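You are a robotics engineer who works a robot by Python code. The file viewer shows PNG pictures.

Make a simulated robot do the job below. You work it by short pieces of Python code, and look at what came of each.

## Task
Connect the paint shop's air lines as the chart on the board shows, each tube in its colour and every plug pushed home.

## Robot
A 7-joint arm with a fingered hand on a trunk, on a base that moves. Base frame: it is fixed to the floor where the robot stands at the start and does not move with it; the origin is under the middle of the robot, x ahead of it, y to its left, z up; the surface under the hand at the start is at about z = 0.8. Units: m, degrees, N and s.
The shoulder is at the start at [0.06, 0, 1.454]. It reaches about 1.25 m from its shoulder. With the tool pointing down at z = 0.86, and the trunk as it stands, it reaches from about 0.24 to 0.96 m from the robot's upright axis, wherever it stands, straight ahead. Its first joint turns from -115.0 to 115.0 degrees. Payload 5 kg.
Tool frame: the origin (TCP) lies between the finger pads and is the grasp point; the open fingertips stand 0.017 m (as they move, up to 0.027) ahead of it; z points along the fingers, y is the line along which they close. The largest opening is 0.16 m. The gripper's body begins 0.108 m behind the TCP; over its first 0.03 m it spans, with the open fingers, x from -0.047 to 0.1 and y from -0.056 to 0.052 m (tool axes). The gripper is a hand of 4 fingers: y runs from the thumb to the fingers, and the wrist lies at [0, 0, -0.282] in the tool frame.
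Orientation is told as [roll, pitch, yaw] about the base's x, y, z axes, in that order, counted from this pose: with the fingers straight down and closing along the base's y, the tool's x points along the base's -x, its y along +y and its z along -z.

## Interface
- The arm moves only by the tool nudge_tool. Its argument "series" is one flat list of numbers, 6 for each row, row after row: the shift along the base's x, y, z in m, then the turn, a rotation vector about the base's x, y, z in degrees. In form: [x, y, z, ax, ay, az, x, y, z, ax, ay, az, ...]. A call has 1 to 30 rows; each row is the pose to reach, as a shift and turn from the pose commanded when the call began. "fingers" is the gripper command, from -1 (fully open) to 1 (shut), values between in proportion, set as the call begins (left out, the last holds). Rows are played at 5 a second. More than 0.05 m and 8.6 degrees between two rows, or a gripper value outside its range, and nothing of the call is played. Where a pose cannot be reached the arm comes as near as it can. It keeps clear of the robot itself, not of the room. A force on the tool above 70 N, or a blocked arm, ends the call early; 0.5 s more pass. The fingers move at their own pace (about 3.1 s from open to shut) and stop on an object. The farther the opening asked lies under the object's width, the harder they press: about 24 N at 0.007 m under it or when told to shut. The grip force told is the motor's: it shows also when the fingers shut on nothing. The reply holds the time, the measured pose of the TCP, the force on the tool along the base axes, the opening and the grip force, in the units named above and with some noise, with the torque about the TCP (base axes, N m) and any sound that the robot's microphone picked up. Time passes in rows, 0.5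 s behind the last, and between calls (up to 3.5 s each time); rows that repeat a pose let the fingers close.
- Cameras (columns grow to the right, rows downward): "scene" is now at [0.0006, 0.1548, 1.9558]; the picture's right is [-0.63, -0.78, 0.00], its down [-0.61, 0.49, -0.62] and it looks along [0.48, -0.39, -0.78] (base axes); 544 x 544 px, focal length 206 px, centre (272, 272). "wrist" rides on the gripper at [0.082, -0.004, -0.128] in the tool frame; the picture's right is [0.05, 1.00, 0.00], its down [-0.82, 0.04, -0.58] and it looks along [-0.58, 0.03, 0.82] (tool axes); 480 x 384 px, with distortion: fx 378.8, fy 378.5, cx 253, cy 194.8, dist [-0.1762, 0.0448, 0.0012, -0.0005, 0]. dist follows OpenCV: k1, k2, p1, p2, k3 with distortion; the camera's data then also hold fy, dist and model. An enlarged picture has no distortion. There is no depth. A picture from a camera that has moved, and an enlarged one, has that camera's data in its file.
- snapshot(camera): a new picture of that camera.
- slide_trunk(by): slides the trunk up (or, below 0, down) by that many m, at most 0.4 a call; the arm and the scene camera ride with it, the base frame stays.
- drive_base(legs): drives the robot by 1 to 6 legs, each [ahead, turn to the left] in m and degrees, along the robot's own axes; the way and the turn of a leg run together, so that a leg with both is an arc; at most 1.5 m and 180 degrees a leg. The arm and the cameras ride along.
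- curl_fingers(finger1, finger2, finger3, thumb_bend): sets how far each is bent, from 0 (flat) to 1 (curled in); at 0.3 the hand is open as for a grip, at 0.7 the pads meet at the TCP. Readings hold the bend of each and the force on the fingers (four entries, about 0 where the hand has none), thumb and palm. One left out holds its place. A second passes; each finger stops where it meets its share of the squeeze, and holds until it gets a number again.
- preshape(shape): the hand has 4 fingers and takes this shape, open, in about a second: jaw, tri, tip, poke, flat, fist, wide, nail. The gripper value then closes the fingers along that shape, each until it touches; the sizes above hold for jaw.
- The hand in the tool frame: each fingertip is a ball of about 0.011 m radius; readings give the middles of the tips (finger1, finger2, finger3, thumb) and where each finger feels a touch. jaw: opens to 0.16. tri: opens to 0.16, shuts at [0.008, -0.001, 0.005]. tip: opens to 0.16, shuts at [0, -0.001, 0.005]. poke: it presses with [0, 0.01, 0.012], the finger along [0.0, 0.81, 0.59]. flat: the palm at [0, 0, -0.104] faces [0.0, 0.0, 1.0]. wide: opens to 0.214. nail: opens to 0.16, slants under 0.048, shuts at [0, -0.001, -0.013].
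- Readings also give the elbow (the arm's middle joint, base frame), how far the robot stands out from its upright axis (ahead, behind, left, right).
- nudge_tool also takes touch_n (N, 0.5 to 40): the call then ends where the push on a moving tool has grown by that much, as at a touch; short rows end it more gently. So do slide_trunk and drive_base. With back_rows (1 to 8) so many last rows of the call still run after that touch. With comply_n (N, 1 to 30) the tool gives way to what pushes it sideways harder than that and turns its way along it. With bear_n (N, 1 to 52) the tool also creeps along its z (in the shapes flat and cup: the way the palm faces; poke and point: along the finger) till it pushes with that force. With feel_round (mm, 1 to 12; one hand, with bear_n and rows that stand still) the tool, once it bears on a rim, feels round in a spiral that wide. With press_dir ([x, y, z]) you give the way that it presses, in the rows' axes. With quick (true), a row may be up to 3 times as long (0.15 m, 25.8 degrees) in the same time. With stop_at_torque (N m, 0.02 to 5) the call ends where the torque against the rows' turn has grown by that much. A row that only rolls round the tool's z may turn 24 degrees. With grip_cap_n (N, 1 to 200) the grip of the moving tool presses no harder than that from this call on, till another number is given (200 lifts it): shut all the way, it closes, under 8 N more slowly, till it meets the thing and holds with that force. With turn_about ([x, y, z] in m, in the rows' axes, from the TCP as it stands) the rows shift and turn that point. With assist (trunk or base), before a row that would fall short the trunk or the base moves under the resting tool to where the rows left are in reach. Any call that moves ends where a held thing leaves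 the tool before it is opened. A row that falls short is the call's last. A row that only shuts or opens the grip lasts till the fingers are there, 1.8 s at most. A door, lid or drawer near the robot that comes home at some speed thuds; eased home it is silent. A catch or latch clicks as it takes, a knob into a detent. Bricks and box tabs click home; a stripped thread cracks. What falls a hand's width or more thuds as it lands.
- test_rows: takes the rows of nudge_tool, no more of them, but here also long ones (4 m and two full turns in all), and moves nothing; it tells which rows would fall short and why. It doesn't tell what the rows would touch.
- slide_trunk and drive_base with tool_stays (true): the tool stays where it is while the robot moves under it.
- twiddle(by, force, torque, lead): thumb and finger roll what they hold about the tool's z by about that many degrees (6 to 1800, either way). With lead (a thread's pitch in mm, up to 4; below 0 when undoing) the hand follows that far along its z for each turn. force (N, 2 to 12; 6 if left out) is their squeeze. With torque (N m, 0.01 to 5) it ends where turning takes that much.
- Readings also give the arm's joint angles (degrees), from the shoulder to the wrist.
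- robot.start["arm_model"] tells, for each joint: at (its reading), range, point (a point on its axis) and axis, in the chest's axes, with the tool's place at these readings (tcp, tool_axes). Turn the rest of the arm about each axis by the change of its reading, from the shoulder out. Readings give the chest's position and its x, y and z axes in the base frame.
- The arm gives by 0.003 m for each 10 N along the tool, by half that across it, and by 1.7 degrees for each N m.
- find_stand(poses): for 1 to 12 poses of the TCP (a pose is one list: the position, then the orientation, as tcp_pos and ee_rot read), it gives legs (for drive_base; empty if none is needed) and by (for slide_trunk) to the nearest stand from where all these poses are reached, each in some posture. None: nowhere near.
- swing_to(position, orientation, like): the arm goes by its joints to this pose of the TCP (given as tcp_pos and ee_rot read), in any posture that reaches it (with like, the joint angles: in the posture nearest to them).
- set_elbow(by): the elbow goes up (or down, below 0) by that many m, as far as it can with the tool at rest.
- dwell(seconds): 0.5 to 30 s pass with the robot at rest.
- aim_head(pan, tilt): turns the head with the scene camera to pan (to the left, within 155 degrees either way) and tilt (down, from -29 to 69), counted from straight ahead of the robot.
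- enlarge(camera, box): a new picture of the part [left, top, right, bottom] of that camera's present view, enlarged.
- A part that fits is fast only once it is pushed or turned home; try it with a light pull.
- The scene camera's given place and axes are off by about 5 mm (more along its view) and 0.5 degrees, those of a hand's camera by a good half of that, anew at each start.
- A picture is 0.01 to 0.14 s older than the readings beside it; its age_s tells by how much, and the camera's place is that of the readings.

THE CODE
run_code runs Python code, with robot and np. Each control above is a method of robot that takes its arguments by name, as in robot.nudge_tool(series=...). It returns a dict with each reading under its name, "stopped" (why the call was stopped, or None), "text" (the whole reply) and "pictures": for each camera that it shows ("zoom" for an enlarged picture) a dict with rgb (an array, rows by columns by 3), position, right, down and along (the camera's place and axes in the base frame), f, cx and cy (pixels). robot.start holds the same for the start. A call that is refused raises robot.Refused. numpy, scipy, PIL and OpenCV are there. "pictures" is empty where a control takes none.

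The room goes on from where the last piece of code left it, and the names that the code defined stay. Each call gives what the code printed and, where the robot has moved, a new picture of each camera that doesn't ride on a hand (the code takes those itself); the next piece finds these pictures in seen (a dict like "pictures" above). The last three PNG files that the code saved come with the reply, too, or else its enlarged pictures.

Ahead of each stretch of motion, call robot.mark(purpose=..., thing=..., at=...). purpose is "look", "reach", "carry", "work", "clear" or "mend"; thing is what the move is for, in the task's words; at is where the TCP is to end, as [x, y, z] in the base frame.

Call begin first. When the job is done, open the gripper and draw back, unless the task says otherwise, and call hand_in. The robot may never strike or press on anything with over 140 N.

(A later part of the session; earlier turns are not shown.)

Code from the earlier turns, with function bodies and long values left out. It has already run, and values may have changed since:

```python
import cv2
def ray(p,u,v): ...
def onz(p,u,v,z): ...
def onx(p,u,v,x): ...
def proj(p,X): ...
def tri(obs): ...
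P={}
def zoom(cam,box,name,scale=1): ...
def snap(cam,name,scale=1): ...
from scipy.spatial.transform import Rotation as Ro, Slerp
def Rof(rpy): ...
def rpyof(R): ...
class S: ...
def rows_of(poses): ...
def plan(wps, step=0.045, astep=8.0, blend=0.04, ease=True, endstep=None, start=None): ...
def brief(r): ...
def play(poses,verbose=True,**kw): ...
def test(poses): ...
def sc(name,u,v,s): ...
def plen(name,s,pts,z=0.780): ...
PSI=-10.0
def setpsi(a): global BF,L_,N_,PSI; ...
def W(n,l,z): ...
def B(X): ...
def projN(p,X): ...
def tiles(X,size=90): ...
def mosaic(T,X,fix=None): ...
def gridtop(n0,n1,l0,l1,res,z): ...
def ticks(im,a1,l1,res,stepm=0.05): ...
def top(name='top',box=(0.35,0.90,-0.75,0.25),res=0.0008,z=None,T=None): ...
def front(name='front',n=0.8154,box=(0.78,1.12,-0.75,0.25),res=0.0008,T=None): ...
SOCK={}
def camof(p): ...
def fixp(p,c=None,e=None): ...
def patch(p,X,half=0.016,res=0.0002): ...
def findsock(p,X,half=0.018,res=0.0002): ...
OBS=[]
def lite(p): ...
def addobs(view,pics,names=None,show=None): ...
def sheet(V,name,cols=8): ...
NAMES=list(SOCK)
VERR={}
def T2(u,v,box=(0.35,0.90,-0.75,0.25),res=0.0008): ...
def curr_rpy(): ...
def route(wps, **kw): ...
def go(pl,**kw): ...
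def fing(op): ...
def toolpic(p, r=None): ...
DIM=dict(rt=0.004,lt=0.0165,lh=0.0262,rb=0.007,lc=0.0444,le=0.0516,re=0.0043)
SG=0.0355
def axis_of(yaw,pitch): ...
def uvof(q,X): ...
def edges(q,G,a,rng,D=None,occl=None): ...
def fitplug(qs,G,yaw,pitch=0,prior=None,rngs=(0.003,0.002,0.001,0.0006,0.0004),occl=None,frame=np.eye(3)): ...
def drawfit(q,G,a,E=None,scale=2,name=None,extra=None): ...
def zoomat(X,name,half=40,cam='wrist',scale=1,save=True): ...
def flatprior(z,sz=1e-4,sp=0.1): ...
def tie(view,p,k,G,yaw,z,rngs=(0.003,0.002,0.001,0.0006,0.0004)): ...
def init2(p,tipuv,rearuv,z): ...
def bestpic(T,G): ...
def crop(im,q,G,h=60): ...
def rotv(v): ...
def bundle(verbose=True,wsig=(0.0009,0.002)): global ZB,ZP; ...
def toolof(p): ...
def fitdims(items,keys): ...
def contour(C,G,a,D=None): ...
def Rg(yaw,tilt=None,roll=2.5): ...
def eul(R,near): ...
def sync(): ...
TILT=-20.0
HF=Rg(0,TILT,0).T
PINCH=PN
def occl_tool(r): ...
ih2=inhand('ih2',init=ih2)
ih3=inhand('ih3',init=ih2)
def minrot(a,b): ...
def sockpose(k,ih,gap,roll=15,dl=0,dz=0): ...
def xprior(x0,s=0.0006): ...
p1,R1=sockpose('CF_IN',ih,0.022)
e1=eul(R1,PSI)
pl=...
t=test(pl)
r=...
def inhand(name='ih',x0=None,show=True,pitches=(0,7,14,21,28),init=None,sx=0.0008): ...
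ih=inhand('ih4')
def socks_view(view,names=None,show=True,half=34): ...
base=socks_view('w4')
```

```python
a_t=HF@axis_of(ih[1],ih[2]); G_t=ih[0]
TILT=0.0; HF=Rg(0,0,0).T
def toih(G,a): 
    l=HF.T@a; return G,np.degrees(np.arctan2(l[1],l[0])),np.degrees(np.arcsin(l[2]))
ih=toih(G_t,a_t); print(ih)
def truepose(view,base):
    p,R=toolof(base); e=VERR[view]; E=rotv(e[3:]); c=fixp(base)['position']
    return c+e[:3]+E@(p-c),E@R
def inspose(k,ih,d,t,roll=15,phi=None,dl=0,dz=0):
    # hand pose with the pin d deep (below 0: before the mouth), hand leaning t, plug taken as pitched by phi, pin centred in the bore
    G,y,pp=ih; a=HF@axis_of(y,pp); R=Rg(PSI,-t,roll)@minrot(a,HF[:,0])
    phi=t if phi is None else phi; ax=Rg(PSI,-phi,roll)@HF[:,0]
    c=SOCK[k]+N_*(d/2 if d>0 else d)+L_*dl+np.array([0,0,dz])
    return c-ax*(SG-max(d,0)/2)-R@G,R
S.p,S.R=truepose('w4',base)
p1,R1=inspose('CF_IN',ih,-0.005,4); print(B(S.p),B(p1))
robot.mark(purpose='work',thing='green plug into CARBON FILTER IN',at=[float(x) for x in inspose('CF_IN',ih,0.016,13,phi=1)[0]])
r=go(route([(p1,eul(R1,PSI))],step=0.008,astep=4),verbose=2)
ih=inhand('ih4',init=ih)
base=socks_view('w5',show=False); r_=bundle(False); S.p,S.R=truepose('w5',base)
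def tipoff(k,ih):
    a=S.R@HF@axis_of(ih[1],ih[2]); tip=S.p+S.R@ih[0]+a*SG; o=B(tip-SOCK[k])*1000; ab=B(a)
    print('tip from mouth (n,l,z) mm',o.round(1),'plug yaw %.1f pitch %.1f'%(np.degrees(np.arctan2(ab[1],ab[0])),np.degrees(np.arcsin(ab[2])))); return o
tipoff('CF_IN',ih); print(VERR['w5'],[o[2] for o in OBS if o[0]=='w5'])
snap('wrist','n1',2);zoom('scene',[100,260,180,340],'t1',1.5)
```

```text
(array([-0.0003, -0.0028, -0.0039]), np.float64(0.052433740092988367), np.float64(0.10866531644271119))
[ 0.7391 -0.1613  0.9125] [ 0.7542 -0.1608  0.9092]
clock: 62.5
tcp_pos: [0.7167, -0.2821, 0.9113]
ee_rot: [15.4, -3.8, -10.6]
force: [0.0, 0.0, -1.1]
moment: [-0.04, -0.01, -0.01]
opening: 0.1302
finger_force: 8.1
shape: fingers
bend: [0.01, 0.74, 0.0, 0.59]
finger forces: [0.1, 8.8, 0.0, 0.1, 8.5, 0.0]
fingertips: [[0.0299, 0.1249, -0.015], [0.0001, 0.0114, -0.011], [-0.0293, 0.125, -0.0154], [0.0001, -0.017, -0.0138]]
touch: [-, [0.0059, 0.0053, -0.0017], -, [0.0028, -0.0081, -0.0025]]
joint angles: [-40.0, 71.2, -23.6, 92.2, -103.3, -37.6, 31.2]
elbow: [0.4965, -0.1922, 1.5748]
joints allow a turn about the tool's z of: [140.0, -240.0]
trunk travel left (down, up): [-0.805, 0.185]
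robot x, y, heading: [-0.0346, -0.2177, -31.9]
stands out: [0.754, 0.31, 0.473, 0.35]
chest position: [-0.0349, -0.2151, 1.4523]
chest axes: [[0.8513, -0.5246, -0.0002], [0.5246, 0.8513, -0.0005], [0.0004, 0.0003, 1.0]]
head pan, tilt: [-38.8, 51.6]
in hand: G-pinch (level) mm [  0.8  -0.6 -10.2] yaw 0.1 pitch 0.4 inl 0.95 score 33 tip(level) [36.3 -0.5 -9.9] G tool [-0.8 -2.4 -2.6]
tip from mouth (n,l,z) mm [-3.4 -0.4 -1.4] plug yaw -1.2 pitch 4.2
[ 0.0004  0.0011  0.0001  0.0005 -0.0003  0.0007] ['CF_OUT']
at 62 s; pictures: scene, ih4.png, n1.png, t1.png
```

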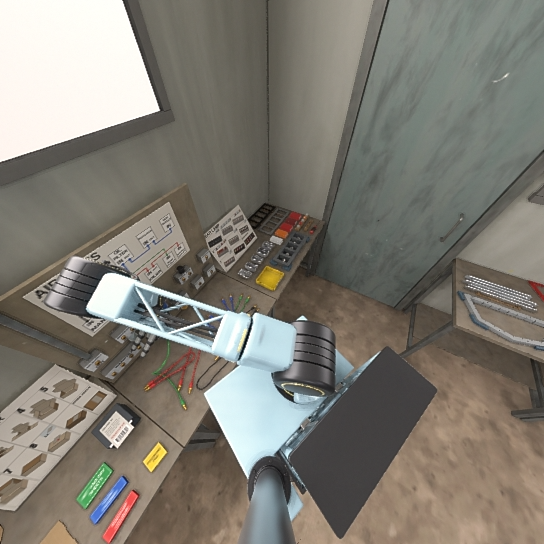

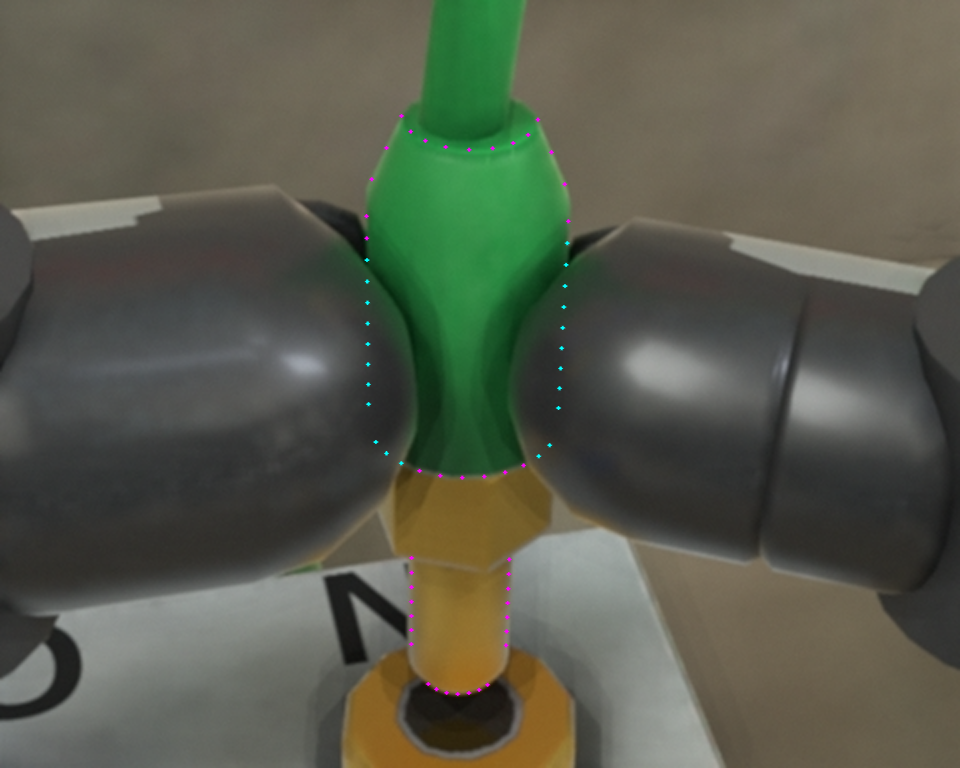

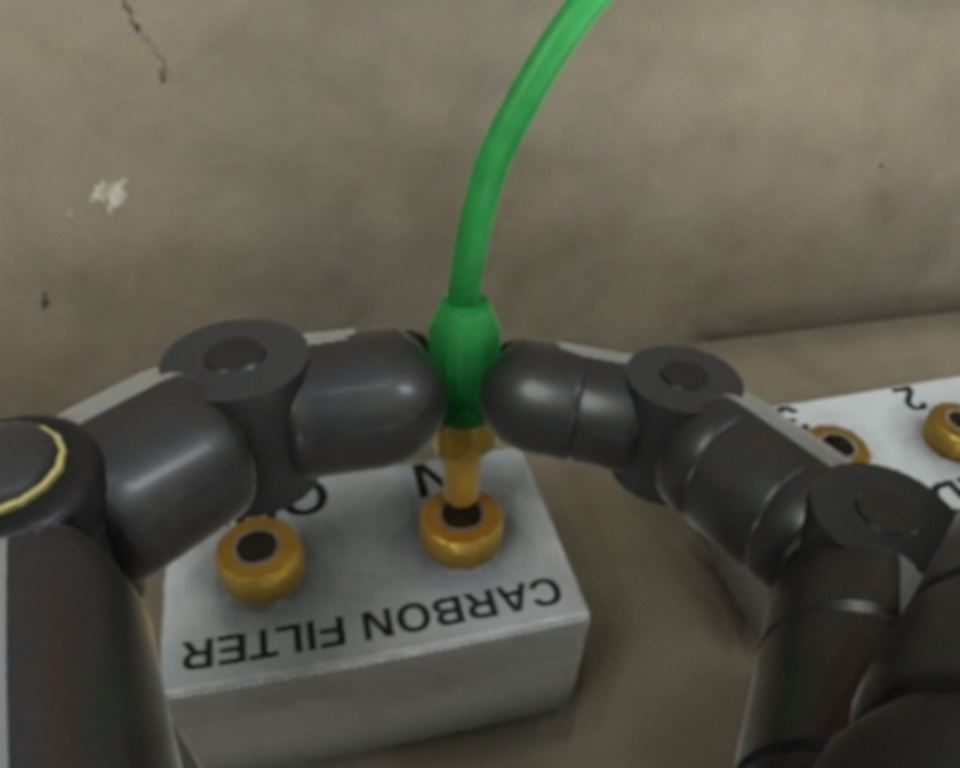

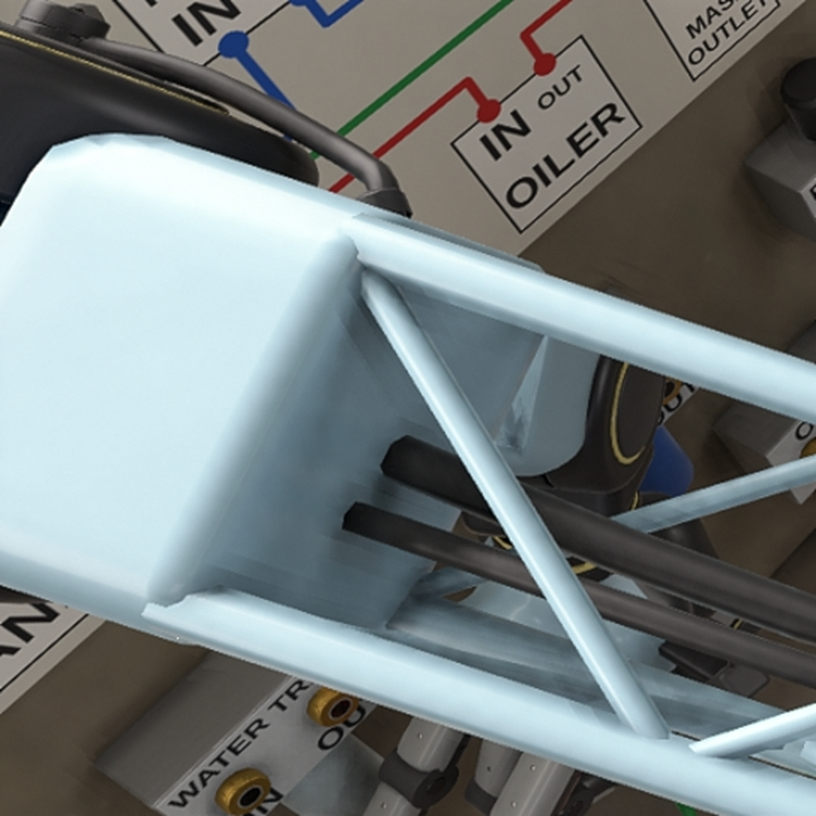

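```python
def losfix(ih,z):
    # slide the fitted plug along the camera's line of sight till its axis has this z in the tool frame
    c=toolpic(P['ih4'])['position']; G=ih[0]; return (c+(G-c)*(z-c[2])/(G[2]-c[2]),ih[1],ih[2])
ZSEAT=-0.0033
ihx=losfix(ih,ZSEAT); tipoff('CF_IN',ihx)
def tilt_for(d,tipx=0.036):
    room=tipx+0.010-d-0.002
    for t in np.arange(3,20,0.1):
        if 0.05*np.cos(np.radians(t))-0.10*np.sin(np.radians(t))<=room: return t
pl=[inspose('CF_IN',ihx,d,max(4,tilt_for(d)),phi=4) for d in (-0.003,-0.002,-0.001,0,0.001,0.002,0.003,0.004,0.005,0.006)]
r=play(pl,touch_n=5,verbose=2)
ih=inhand('ih4',init=ih)
base=socks_view('w6',show=False); r_=bundle(False); Sp,SR=S.p,S.R; S.p,S.R=truepose('w6',base); print(B(S.p-Sp)*1000)
tipoff('CF_IN',losfix(ih,ZSEAT));
```

```text
tip from mouth (n,l,z) mm [-3.9 -0.5 -0.7] plug yaw -1.2 pitch 4.2
clock: 64.8
tcp_pos: [0.7239, -0.2844, 0.9118]
ee_rot: [15.0, -5.9, -10.9]
force: [-0.9, 1.2, -0.5]
moment: [-0.03, 0.02, 0.01]
opening: 0.1297
finger_force: 8.3
shape: fingers
bend: [0.01, 0.73, 0.0, 0.59]
finger forces: [0.0, 9.3, 0.1, 0.0, 8.3, 0.1]
fingertips: [[0.0299, 0.1249, -0.015], [0.0001, 0.0114, -0.011], [-0.0293, 0.125, -0.0154], [0.0001, -0.017, -0.0138]]
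touch: [-, [0.0024, 0.0052, -0.002], -, [0.0044, -0.0081, -0.002]]
joint angles: [-39.5, 70.8, -22.8, 92.6, -100.9, -35.5, 28.5]
elbow: [0.4973, -0.1977, 1.5779]
joints allow a turn about the tool's z of: [140.0, -240.0]
trunk travel left (down, up): [-0.805, 0.185]
robot x, y, heading: [-0.0346, -0.2177, -31.9]
stands out: [0.752, 0.31, 0.475, 0.35]
chest position: [-0.0352, -0.2147, 1.4523]
chest axes: [[0.8515, -0.5244, 0.0001], [0.5244, 0.8515, -0.0006], [0.0002, 0.0006, 1.0]]
head pan, tilt: [-38.8, 51.6]
in hand: G-pinch (level) mm [  2.6   0.  -13.7] yaw 0.6 pitch 7.2 inl 0.81 score 25 tip(level) [37.8  0.4 -9.3] G tool [-2.6 -1.8  0.9]
[-1.6581 -0.5783  0.4049]
tip from mouth (n,l,z) mm [ 3.1 -1.2  6.1] plug yaw -2.8 pitch 13.0
at 65 s; pictures: scene, ih4.png
```

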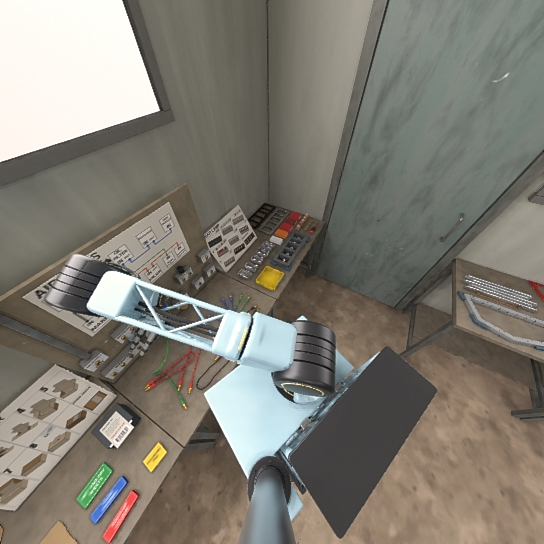

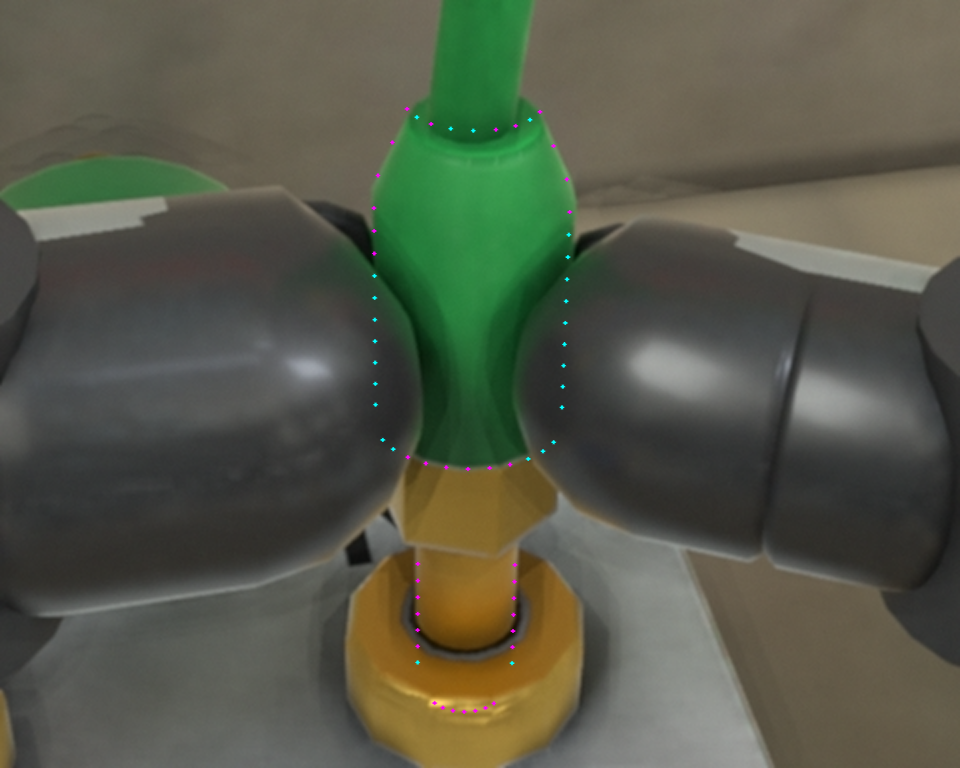

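```python
ih=ihx
pl=[inspose('CF_IN',ihx,d,max(4,tilt_for(min(d,0.016))),phi=np.interp(d,[0.005,0.016],[4,1.5])) for d in np.arange(0.006,0.0195,0.001)]
r=play(pl,touch_n=12,verbose=2)
zoom('wrist',[150,130,320,266],'n2',2);
```

```text
clock: 68.7
tcp_pos: [0.7387, -0.2874, 0.9131]
ee_rot: [15.4, -12.1, -11.7]
force: [-1.8, 0.5, 0.7]
moment: [-0.03, -0.16, 0.2]
opening: 0.1279
finger_force: 0.6
shape: fingers
bend: [0.0, 0.77, 0.0, 0.89]
finger forces: [0.0, 0.0, 2.1, 0.1, 0.0, 0.0]
fingertips: [[0.03, 0.1256, -0.0153], [0.0004, 0.0061, -0.0152], [-0.0302, 0.1266, -0.017], [-0.0002, -0.0129, -0.0175]]
touch: [-, -, [-0.0396, 0.0971, -0.0467], -]
joint angles: [-37.1, 69.4, -18.8, 95.0, -90.1, -29.9, 15.6]
elbow: [0.4967, -0.2172, 1.5881]
joints allow a turn about the tool's z of: [150.0, -190.0]
trunk travel left (down, up): [-0.806, 0.184]
robot x, y, heading: [-0.0345, -0.2177, -31.9]
stands out: [0.737, 0.31, 0.479, 0.35]
chest position: [-0.0354, -0.2152, 1.4523]
chest axes: [[0.8513, -0.5247, 0.0001], [0.5247, 0.8513, -0.0002], [0.0, 0.0002, 1.0]]
head pan, tilt: [-38.8, 51.6]
stopped in row 14: the held thing left the tool; the commanded pose is now the measured one
at 69 s; pictures: scene, n2.png
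```

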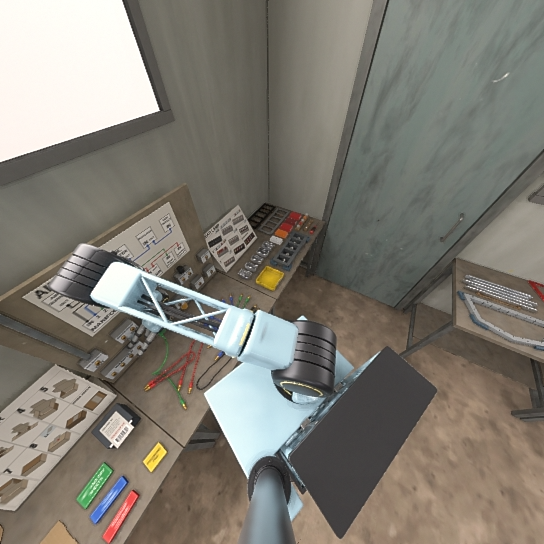

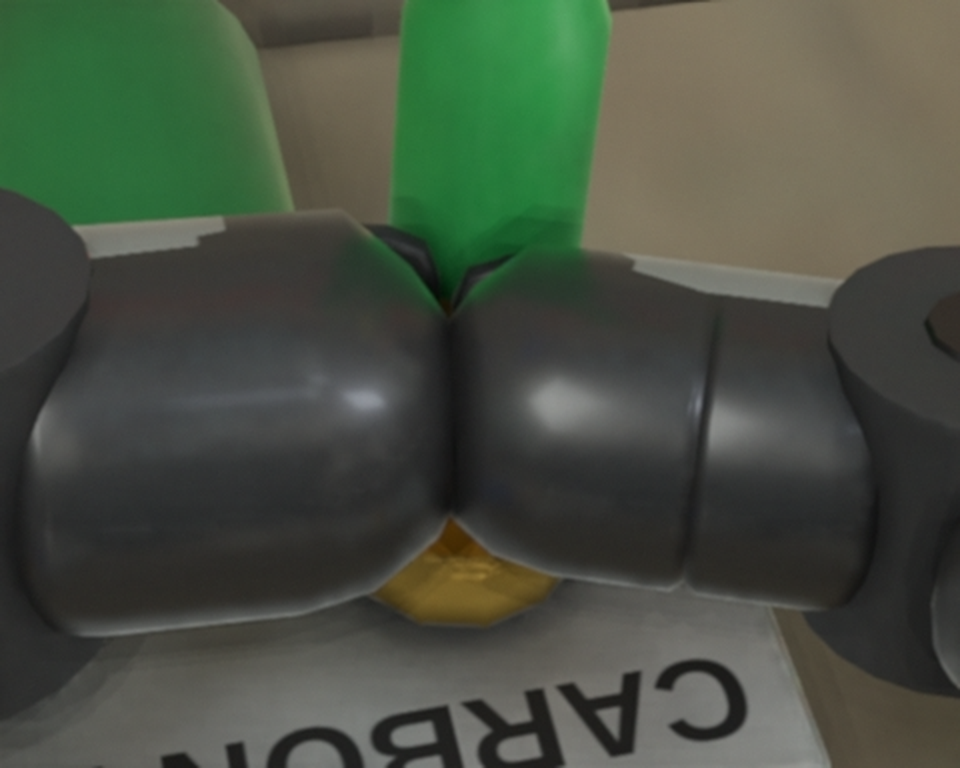

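```python
snap('wrist','n1',2); zoom('wrist',[165,80,315,200],'n2',2); zoom('scene',[110,280,190,360],'t1',1.5)
base=socks_view('w7',show=False); r_=bundle(False); S.p,S.R=truepose('w7',base); print(B(S.p),[o[2] for o in OBS if o[0]=='w7'])
print('pinch rel socket',B(S.p+S.R@PINCH-SOCK['CF_IN'])*1000)
```

```text
[ 0.7771 -0.1616  0.9111] ['M3']
pinch rel socket [-19.7813  -1.6924   7.8597]
at 69 s; pictures: n1.png, n2.png, t1.png
```

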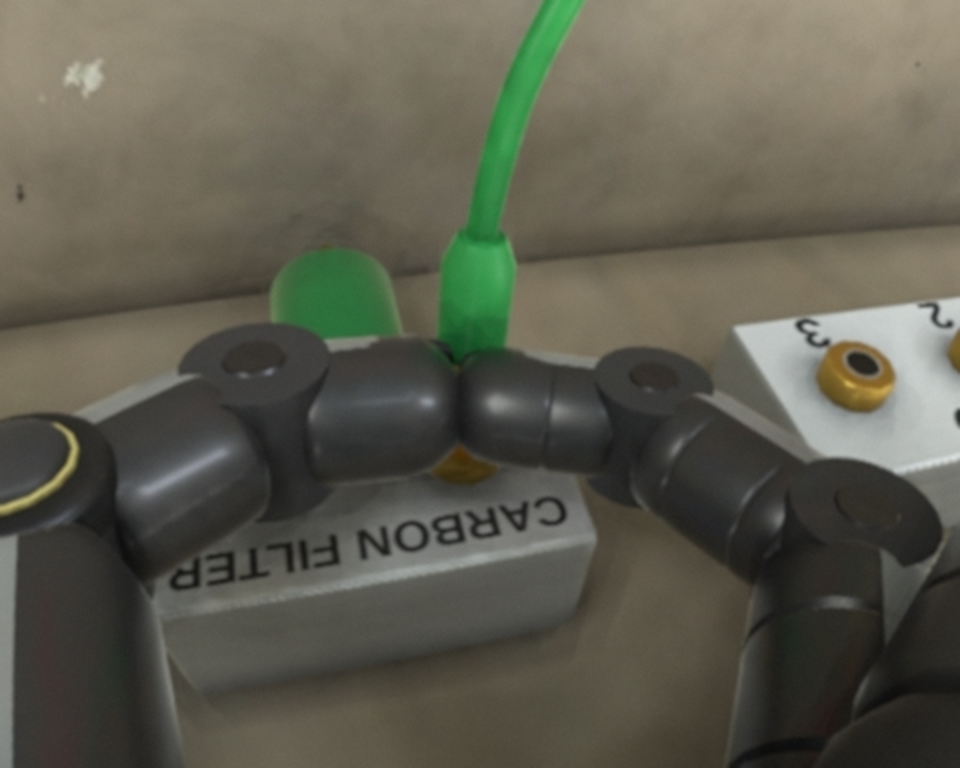

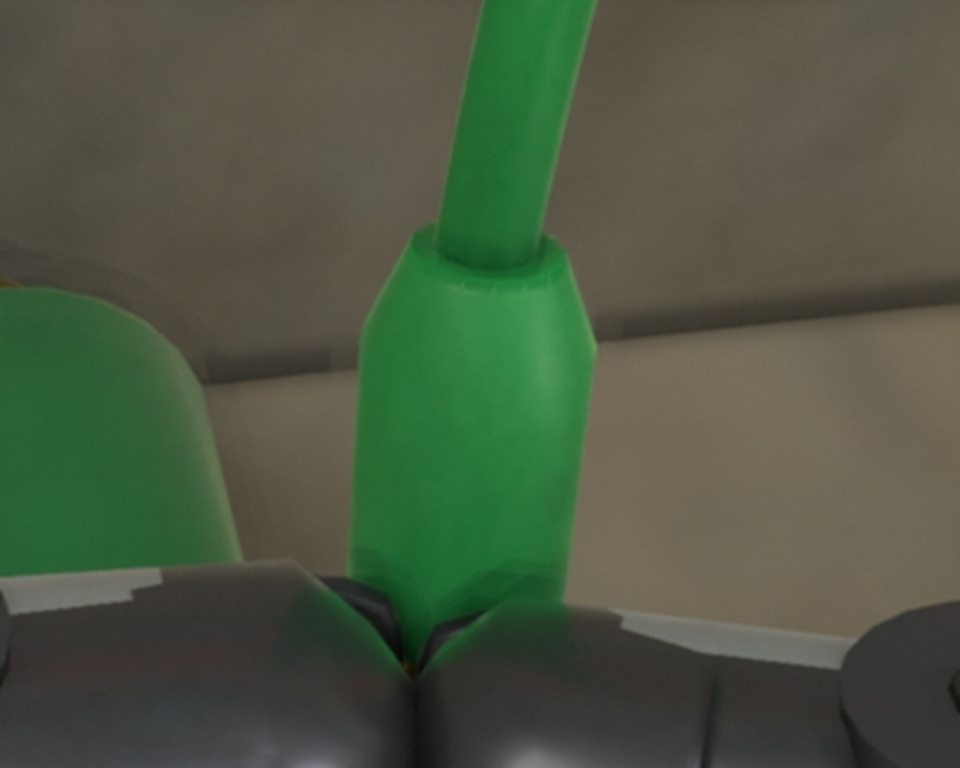

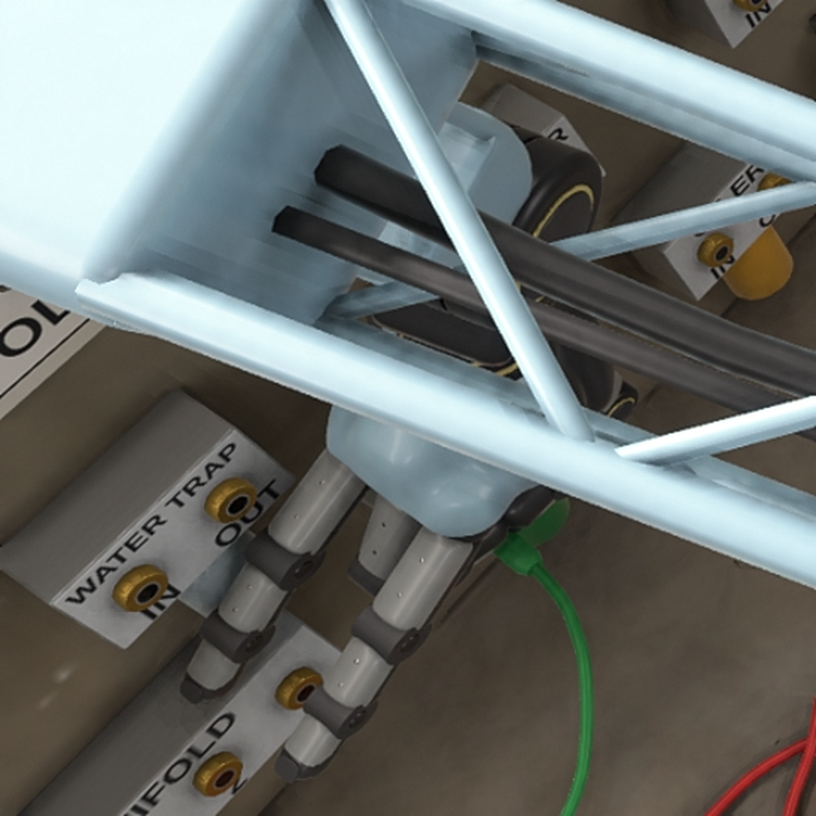

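```python
def occl_world():
    return [(S.p+S.R@c,r) for c,r in occl_tool(S.last)]
def fit_in_socket(k,q,name=None,ds=(0.005,0.009,0.013,0.016),ps=(0,6,12,18),occl=None,sp=30):
    def pri(g,y,p):
        a=axis_of(y,p); v=SOCK[k]-g; o=v-a*(v@a); return list(o/0.0003*3)+[p/sp,(y-PSI)/sp]
    best=None
    for d in ds:
        for p0 in ps:
            G0=SOCK[k]-axis_of(PSI,p0)*(SG-d)
            f=fitplug([q],G0,PSI,p0,prior=pri,occl=(occl or [])+[(SOCK[k]+N_*0.006,0.009)],rngs=(0.002,0.0012,0.0008,0.0005))
            sc_=f[4][0][2].sum()*f[3]
            if best is None or sc_>best[0]: best=(sc_,f)
    G,y,p,inl,E=best[1]; a=axis_of(y,p); d=SG-(SOCK[k]-G)@a
    print(k,'depth %.1f mm yaw %.1f pitch %.1f inl %.2f score %.0f'%(d*1000,y-PSI,p,inl,best[0]))
    if name: drawfit(q,G,a,E[0],2,name)
    return G,y,p,d
f7=fit_in_socket('CF_IN',fixp(P['n2'],e=VERR['w7']),'t2',occl=occl_world())
```

```text
CF_IN depth 7.0 mm yaw -7.5 pitch 14.9 inl 0.93 score 20
at 69 s; pictures: t2.png
```

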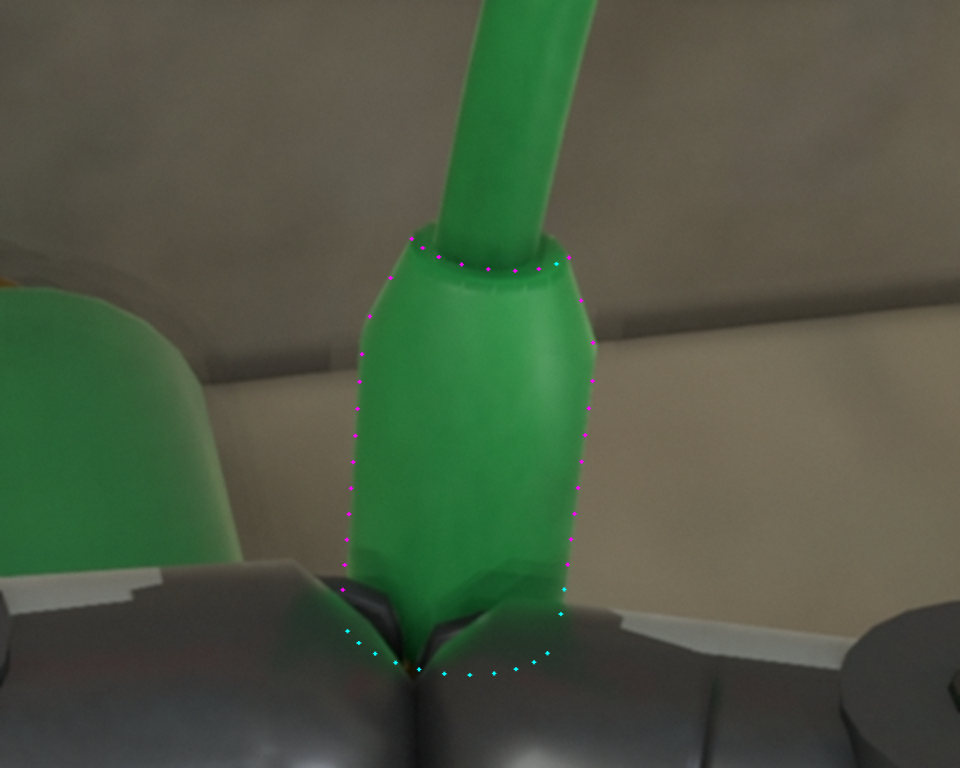

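```python
G7,y7,p7,d7=f7; a7=axis_of(y7,p7)
Q=G7-a7*(0.063-SG)          # point on the tube behind the plug
print(B(Q-SOCK['CF_IN'])*1000)
R=Rg(PSI-3,-12,15); e=eul(R,PSI); EY=np.array([0,-0.0025,-0.008])
tgt=Q+[0,0,-0.0007]-R@EY
robot.mark(purpose='mend',thing='green plug half in CARBON FILTER IN',at=[float(x) for x in tgt])
mid=tgt+N_*0.004; mid[2]=S.p[2]+0.001
pl=route([(mid,e),(tgt,e)],step=0.007,blend=0.004)
r=go(pl,fingers=fing(0.022),verbose=2)
base=socks_view('w8',show=False); r_=bundle(False); S.p,S.R=truepose('w8',base); print([o[2] for o in OBS if o[0]=='w8'])
zoom('wrist',[140,130,340,290],'n2',2)
f8=fit_in_socket('CF_IN',fixp(P['n2'],e=VERR['w8']),'t2',occl=occl_world())
```

```text
[-53.6416   7.1984 -14.367 ]
clock: 71.4
tcp_pos: [0.7049, -0.2743, 0.8949]
ee_rot: [15.5, -11.6, -15.7]
force: [0.0, 0.6, 0.5]
moment: [0.02, 0.01, 0.01]
opening: 0.0224
finger_force: 0.1
shape: nail
bend: [0.01, 0.7, 0.02, 0.55]
finger forces: [0.1, 0.0, 0.0, 0.0, 0.0, 0.0]
fingertips: [[0.0306, 0.1254, -0.0147], [-0.0003, 0.0218, -0.0109], [-0.0297, 0.123, -0.0132], [-0.0004, -0.024, -0.0132]]
joint angles: [-37.2, 69.5, -16.5, 99.7, -80.1, -27.1, 8.8]
elbow: [0.4977, -0.2135, 1.5899]
joints allow a turn about the tool's z of: [160.0, -200.0]
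trunk travel left (down, up): [-0.806, 0.184]
robot x, y, heading: [-0.0346, -0.2177, -31.9]
stands out: [0.699, 0.31, 0.472, 0.35]
chest position: [-0.0352, -0.2153, 1.4523]
chest axes: [[0.8513, -0.5246, -0.0001], [0.5246, 0.8513, -0.0002], [0.0002, 0.0001, 1.0]]
head pan, tilt: [-38.8, 51.6]
['CF_OUT']
CF_IN depth -14.4 mm yaw -0.5 pitch -11.8 inl 0.77 score 25
at 71 s; pictures: scene, n2.png, t2.png
```

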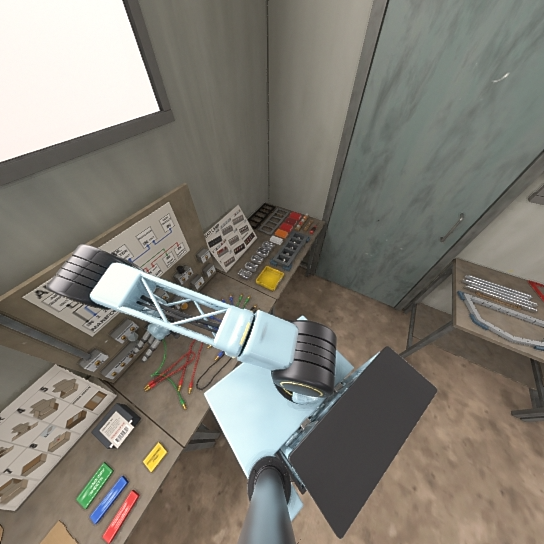

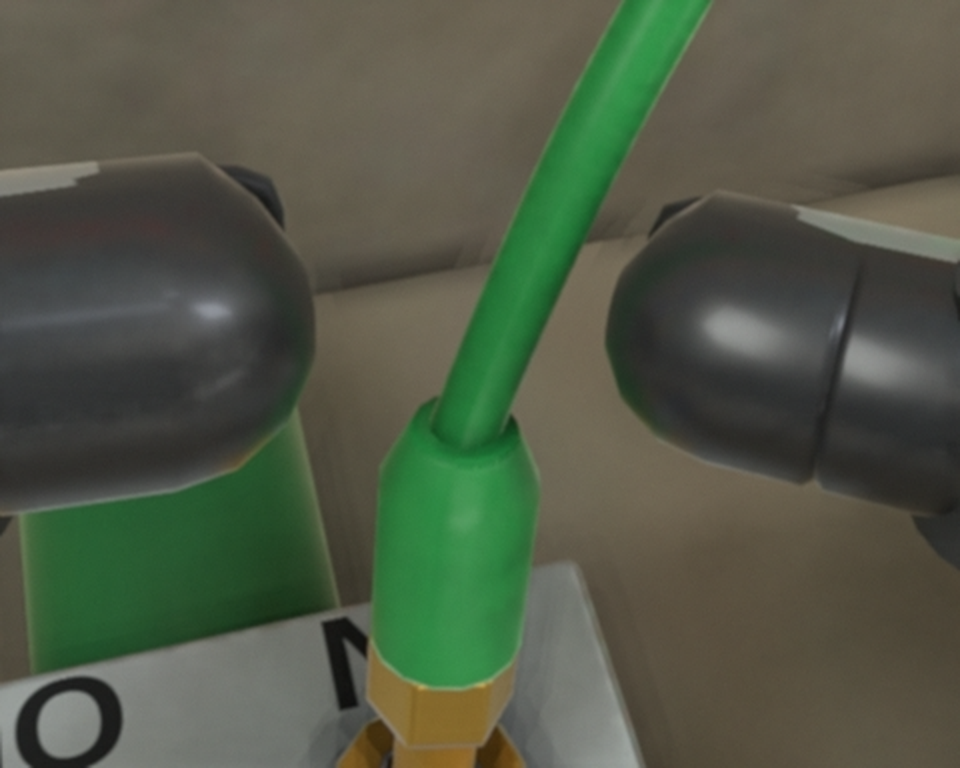

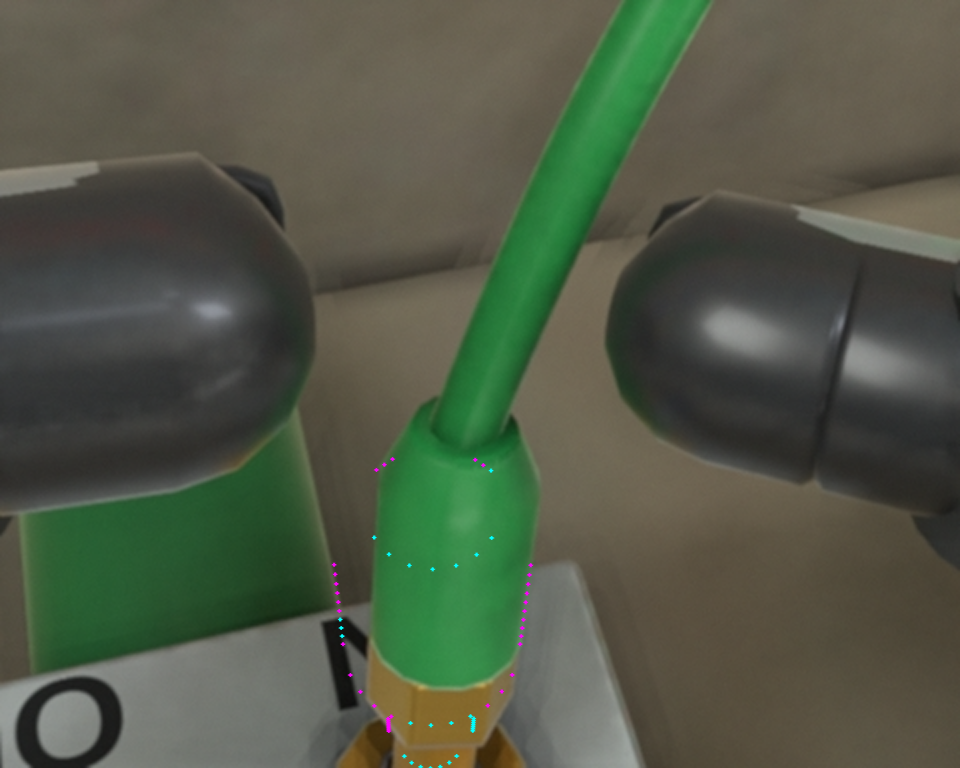

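```python
def fit_in_socket(k,q,name=None,ds=(0.005,0.009,0.013,0.016),ps=(0,6,12,18),ys=(-8,0,8),occl=None,sp=10):
    def pri(g,y,p):
        a=axis_of(y,p); v=SOCK[k]-g; o=v-a*(v@a); return list(o/0.0003*3)+[(p-6)/sp,(y-PSI)/sp,(SG-v@a-0.011)/0.005]
    oc=(occl or [])+[(SOCK[k]+N_*0.006,0.007)]; C=[]
    for d in ds:
        for p0 in ps:
            for y0 in ys:
                a=axis_of(PSI+y0,p0); G0=SOCK[k]-a*(SG-d); C.append((edges(q,G0,a,0.0012,occl=oc)[2].sum(),G0,PSI+y0,p0))
    C.sort(key=lambda c:-c[0]); best=None
    for _,G0,y0,p0 in C[:6]:
        f=fitplug([q],G0,y0,p0,prior=pri,occl=oc,rngs=(0.002,0.0012,0.0008,0.0005))
        sc_=f[4][0][2].sum()*f[3]
        if best is None or sc_>best[0]: best=(sc_,f)
    G,y,p,inl,E=best[1]; a=axis_of(y,p); d=SG-(SOCK[k]-G)@a
    print(k,'depth %.1f mm yaw %.1f pitch %.1f inl %.2f score %.0f'%(d*1000,y-PSI,p,inl,best[0]))
    if name: drawfit(q,G,a,E[0],2,name,extra=[SOCK[k]])
    return G,y,p,d
zoom('wrist',[140,180,320,324],'n2',2)
f8=fit_in_socket('CF_IN',fixp(P['n2'],e=VERR['w8']),'t2',occl=occl_world())
rear=f8[0]-axis_of(f8[1],f8[2])*(DIM['le']-SG); print('rear in tool',S.R.T@(rear-S.p)*1000,'rel sock',B(rear-SOCK['CF_IN'])*1000)
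```

```text
CF_IN depth 5.5 mm yaw -9.9 pitch 12.3 inl 0.89 score 33
rear in tool [-12.0041   0.343  -10.1566] rel sock [-43.2417   7.6979  -9.6314]
at 71 s; pictures: n2.png, t2.png
```

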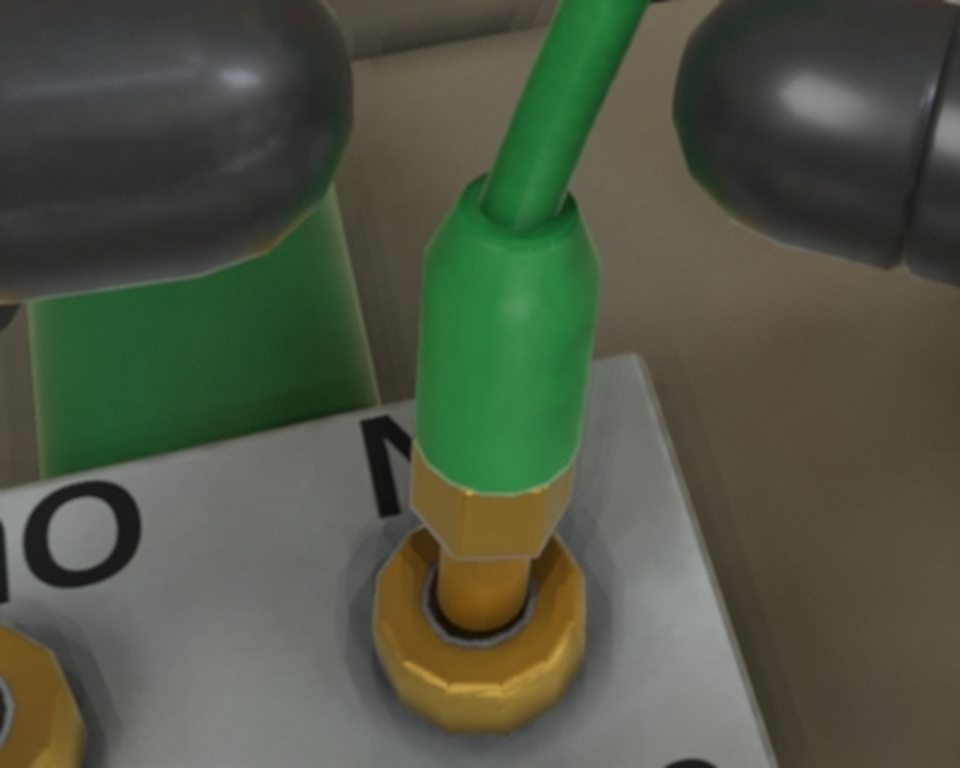

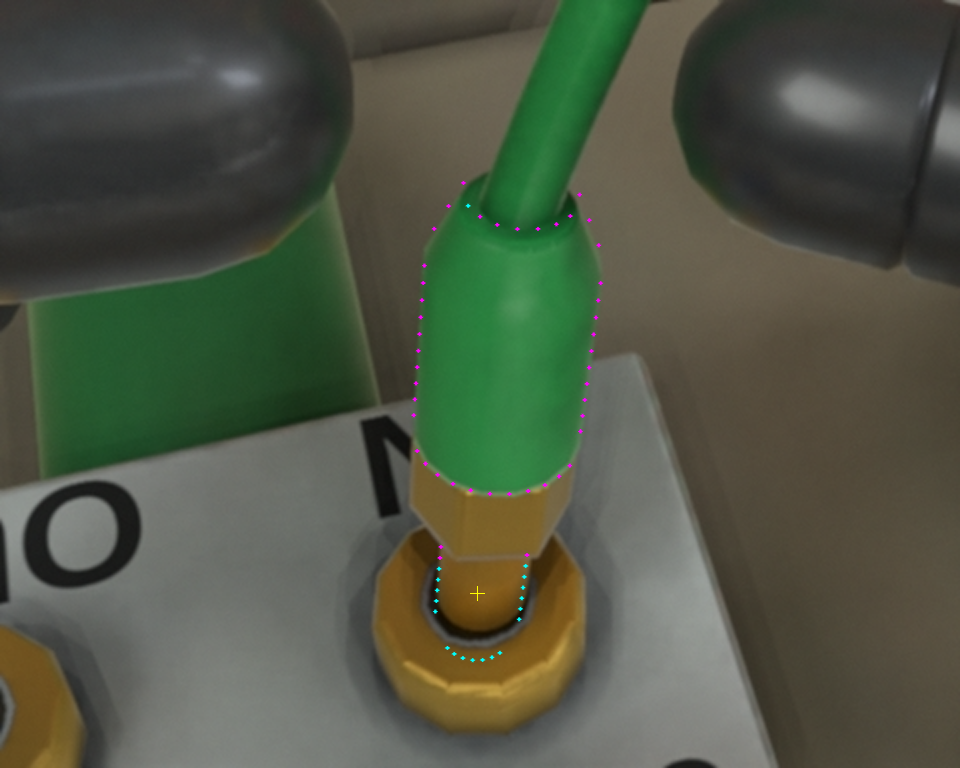

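```python
p0=S.p+S.R@np.array([-0.001,0.004,0.0012])
r=play([(p0,S.R)]*2,verbose=False)
r=play([(p0,S.R)],fingers=1,verbose=2)
zoom('wrist',[140,130,340,290],'n1',2)
EY=np.array([0,-0.0028,-0.004])
def eyepose(k,dist,t=4,roll=15,dl=0,dz=0):
    R=Rg(PSI,-t,roll); return SOCK[k]-N_*dist+L_*dl+np.array([0,0,dz])-R@EY,R
p1,R1=eyepose('CF_IN',0.0545)
r=go(route([(p1,eul(R1,PSI))],step=0.005,astep=3),verbose=2)
zoom('wrist',[140,150,340,310],'n2',2)
```

```text
clock: 73.5
tcp_pos: [0.7071, -0.2707, 0.8957]
ee_rot: [15.5, -11.6, -15.7]
force: [-0.4, 0.1, -0.5]
mean force: [-0.02, -0.06, -0.02]
moment: [0.03, 0.03, -0.03]
opening: 0.0002
finger_force: 10.3
shape: nail
bend: [0.04, 0.75, 0.05, 0.85]
finger forces: [0.1, 0.0, 0.1, 0.0, 0.8, 0.0]
fingertips: [[0.0298, 0.1217, -0.0125], [0.0002, 0.008, -0.0109], [-0.0302, 0.118, -0.01], [0.0002, -0.0139, -0.0125]]
touch: [-, -, -, [-0.0091, -0.006, -0.0126]]
joint angles: [-37.5, 69.4, -16.4, 99.5, -80.4, -26.9, 9.5]
elbow: [0.4979, -0.2129, 1.5871]
joints allow a turn about the tool's z of: [160.0, -200.0]
trunk travel left (down, up): [-0.806, 0.184]
robot x, y, heading: [-0.0346, -0.2177, -31.9]
stands out: [0.699, 0.31, 0.473, 0.35]
chest position: [-0.0351, -0.2153, 1.4523]
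chest axes: [[0.8513, -0.5246, -0.0001], [0.5246, 0.8513, -0.0002], [0.0002, 0.0002, 1.0]]
head pan, tilt: [-38.8, 51.6]
clock: 75.3
tcp_pos: [0.7026, -0.2803, 0.9126]
ee_rot: [15.1, -3.9, -10.7]
force: [0.6, 0.1, -2.3]
moment: [0.04, 0.08, -0.04]
opening: 0.0002
finger_force: 23.9
shape: nail
bend: [0.27, 0.76, 0.19, 0.86]
finger forces: [0.0, 0.2, 0.1, 0.1, 1.5, 0.0]
fingertips: [[0.0308, 0.0943, 0.0045], [0.0004, 0.006, -0.012], [-0.0301, 0.1018, 0.0025], [-0.0009, -0.0115, -0.0137]]
touch: [-, -, -, [-0.0086, -0.0077, -0.0108]]
joint angles: [-39.4, 69.9, -22.0, 94.8, -102.7, -35.5, 29.2]
elbow: [0.4957, -0.1976, 1.5835]
joints allow a turn about the tool's z of: [140.0, -240.0]
trunk travel left (down, up): [-0.806, 0.184]
robot x, y, heading: [-0.0346, -0.2177, -31.9]
stands out: [0.74, 0.31, 0.453, 0.35]
chest position: [-0.035, -0.215, 1.4523]
chest axes: [[0.8513, -0.5246, -0.0001], [0.5246, 0.8513, -0.0005], [0.0003, 0.0004, 1.0]]
head pan, tilt: [-38.8, 51.6]
at 75 s; pictures: scene, n1.png, n2.png
```

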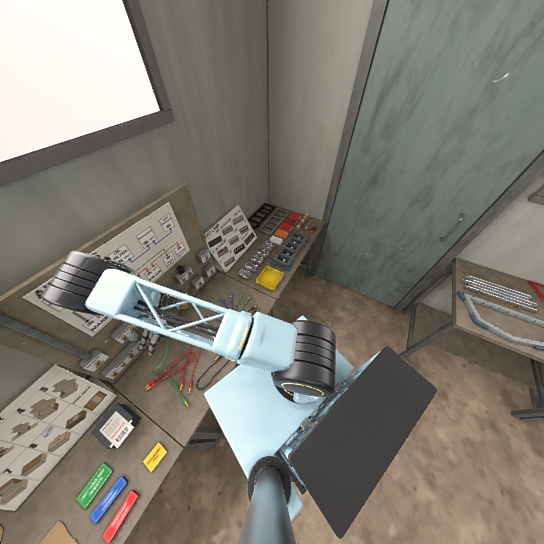

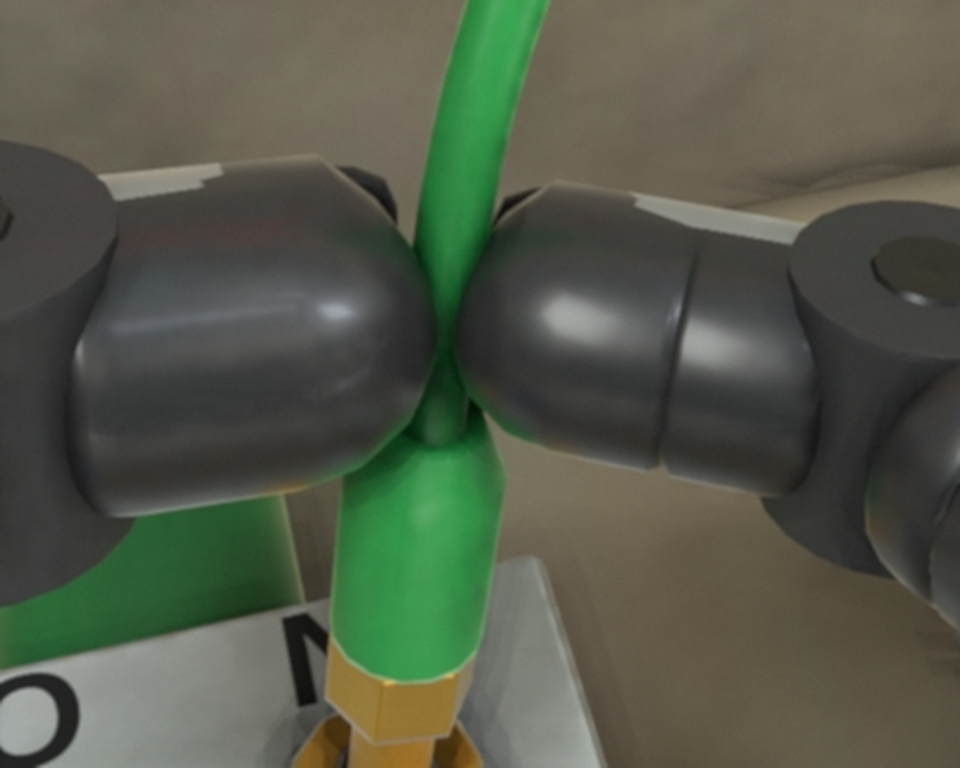

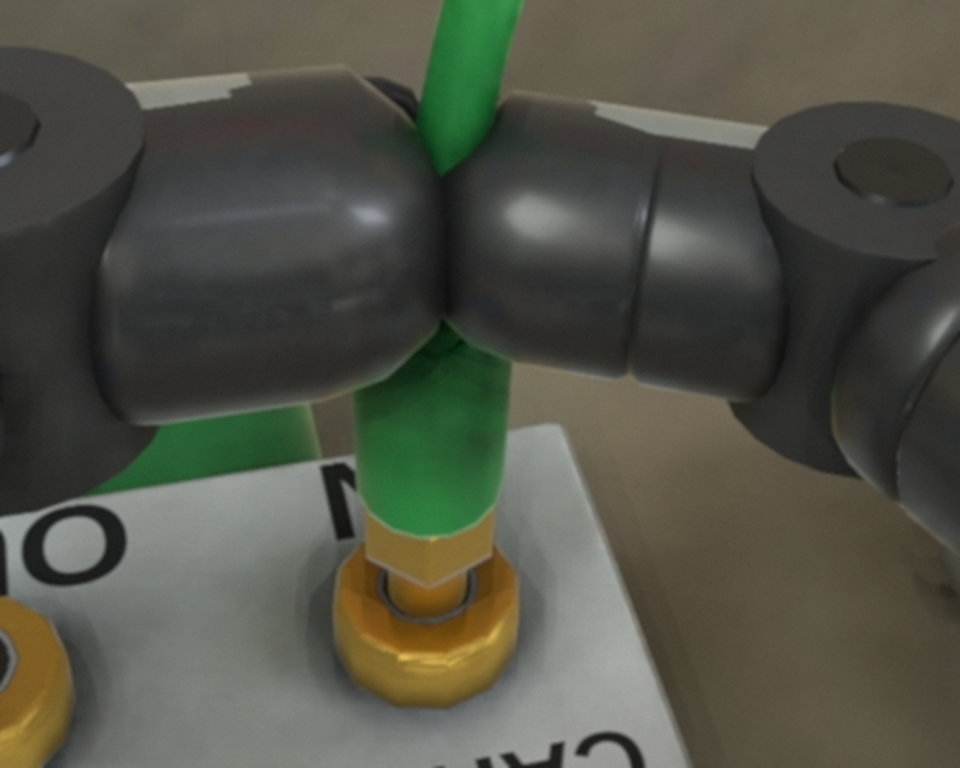

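```python
base=socks_view('w9',show=False); r_=bundle(False); S.p,S.R=truepose('w9',base); print([o[2] for o in OBS if o[0]=='w9'],VERR['w9'])
zoom('wrist',[140,180,320,324],'n2',2)
f9=fit_in_socket('CF_IN',fixp(P['n2'],e=VERR['w9']),'t2',occl=occl_world(),ps=(-12,-6,0,6))
rear=f9[0]-axis_of(f9[1],f9[2])*(DIM['le']-SG); print('rear in tool',S.R.T@(rear-S.p)*1000,'rel sock',B(rear-SOCK['CF_IN'])*1000)
print('pinch rel sock',B(S.p+S.R@PINCH-SOCK['CF_IN'])*1000)
```

```text
['CF_OUT'] [ 0.0001  0.0005 -0.      0.0003 -0.0001  0.0003]
CF_IN depth 7.7 mm yaw 0.6 pitch -4.2 inl 0.89 score 24
rear in tool [-11.0588  -2.7233  -8.2102] rel sock [-42.6498  -0.5533   3.1258]
pinch rel sock [-54.      -0.5931   7.0484]
at 75 s; pictures: n2.png, t2.png
```

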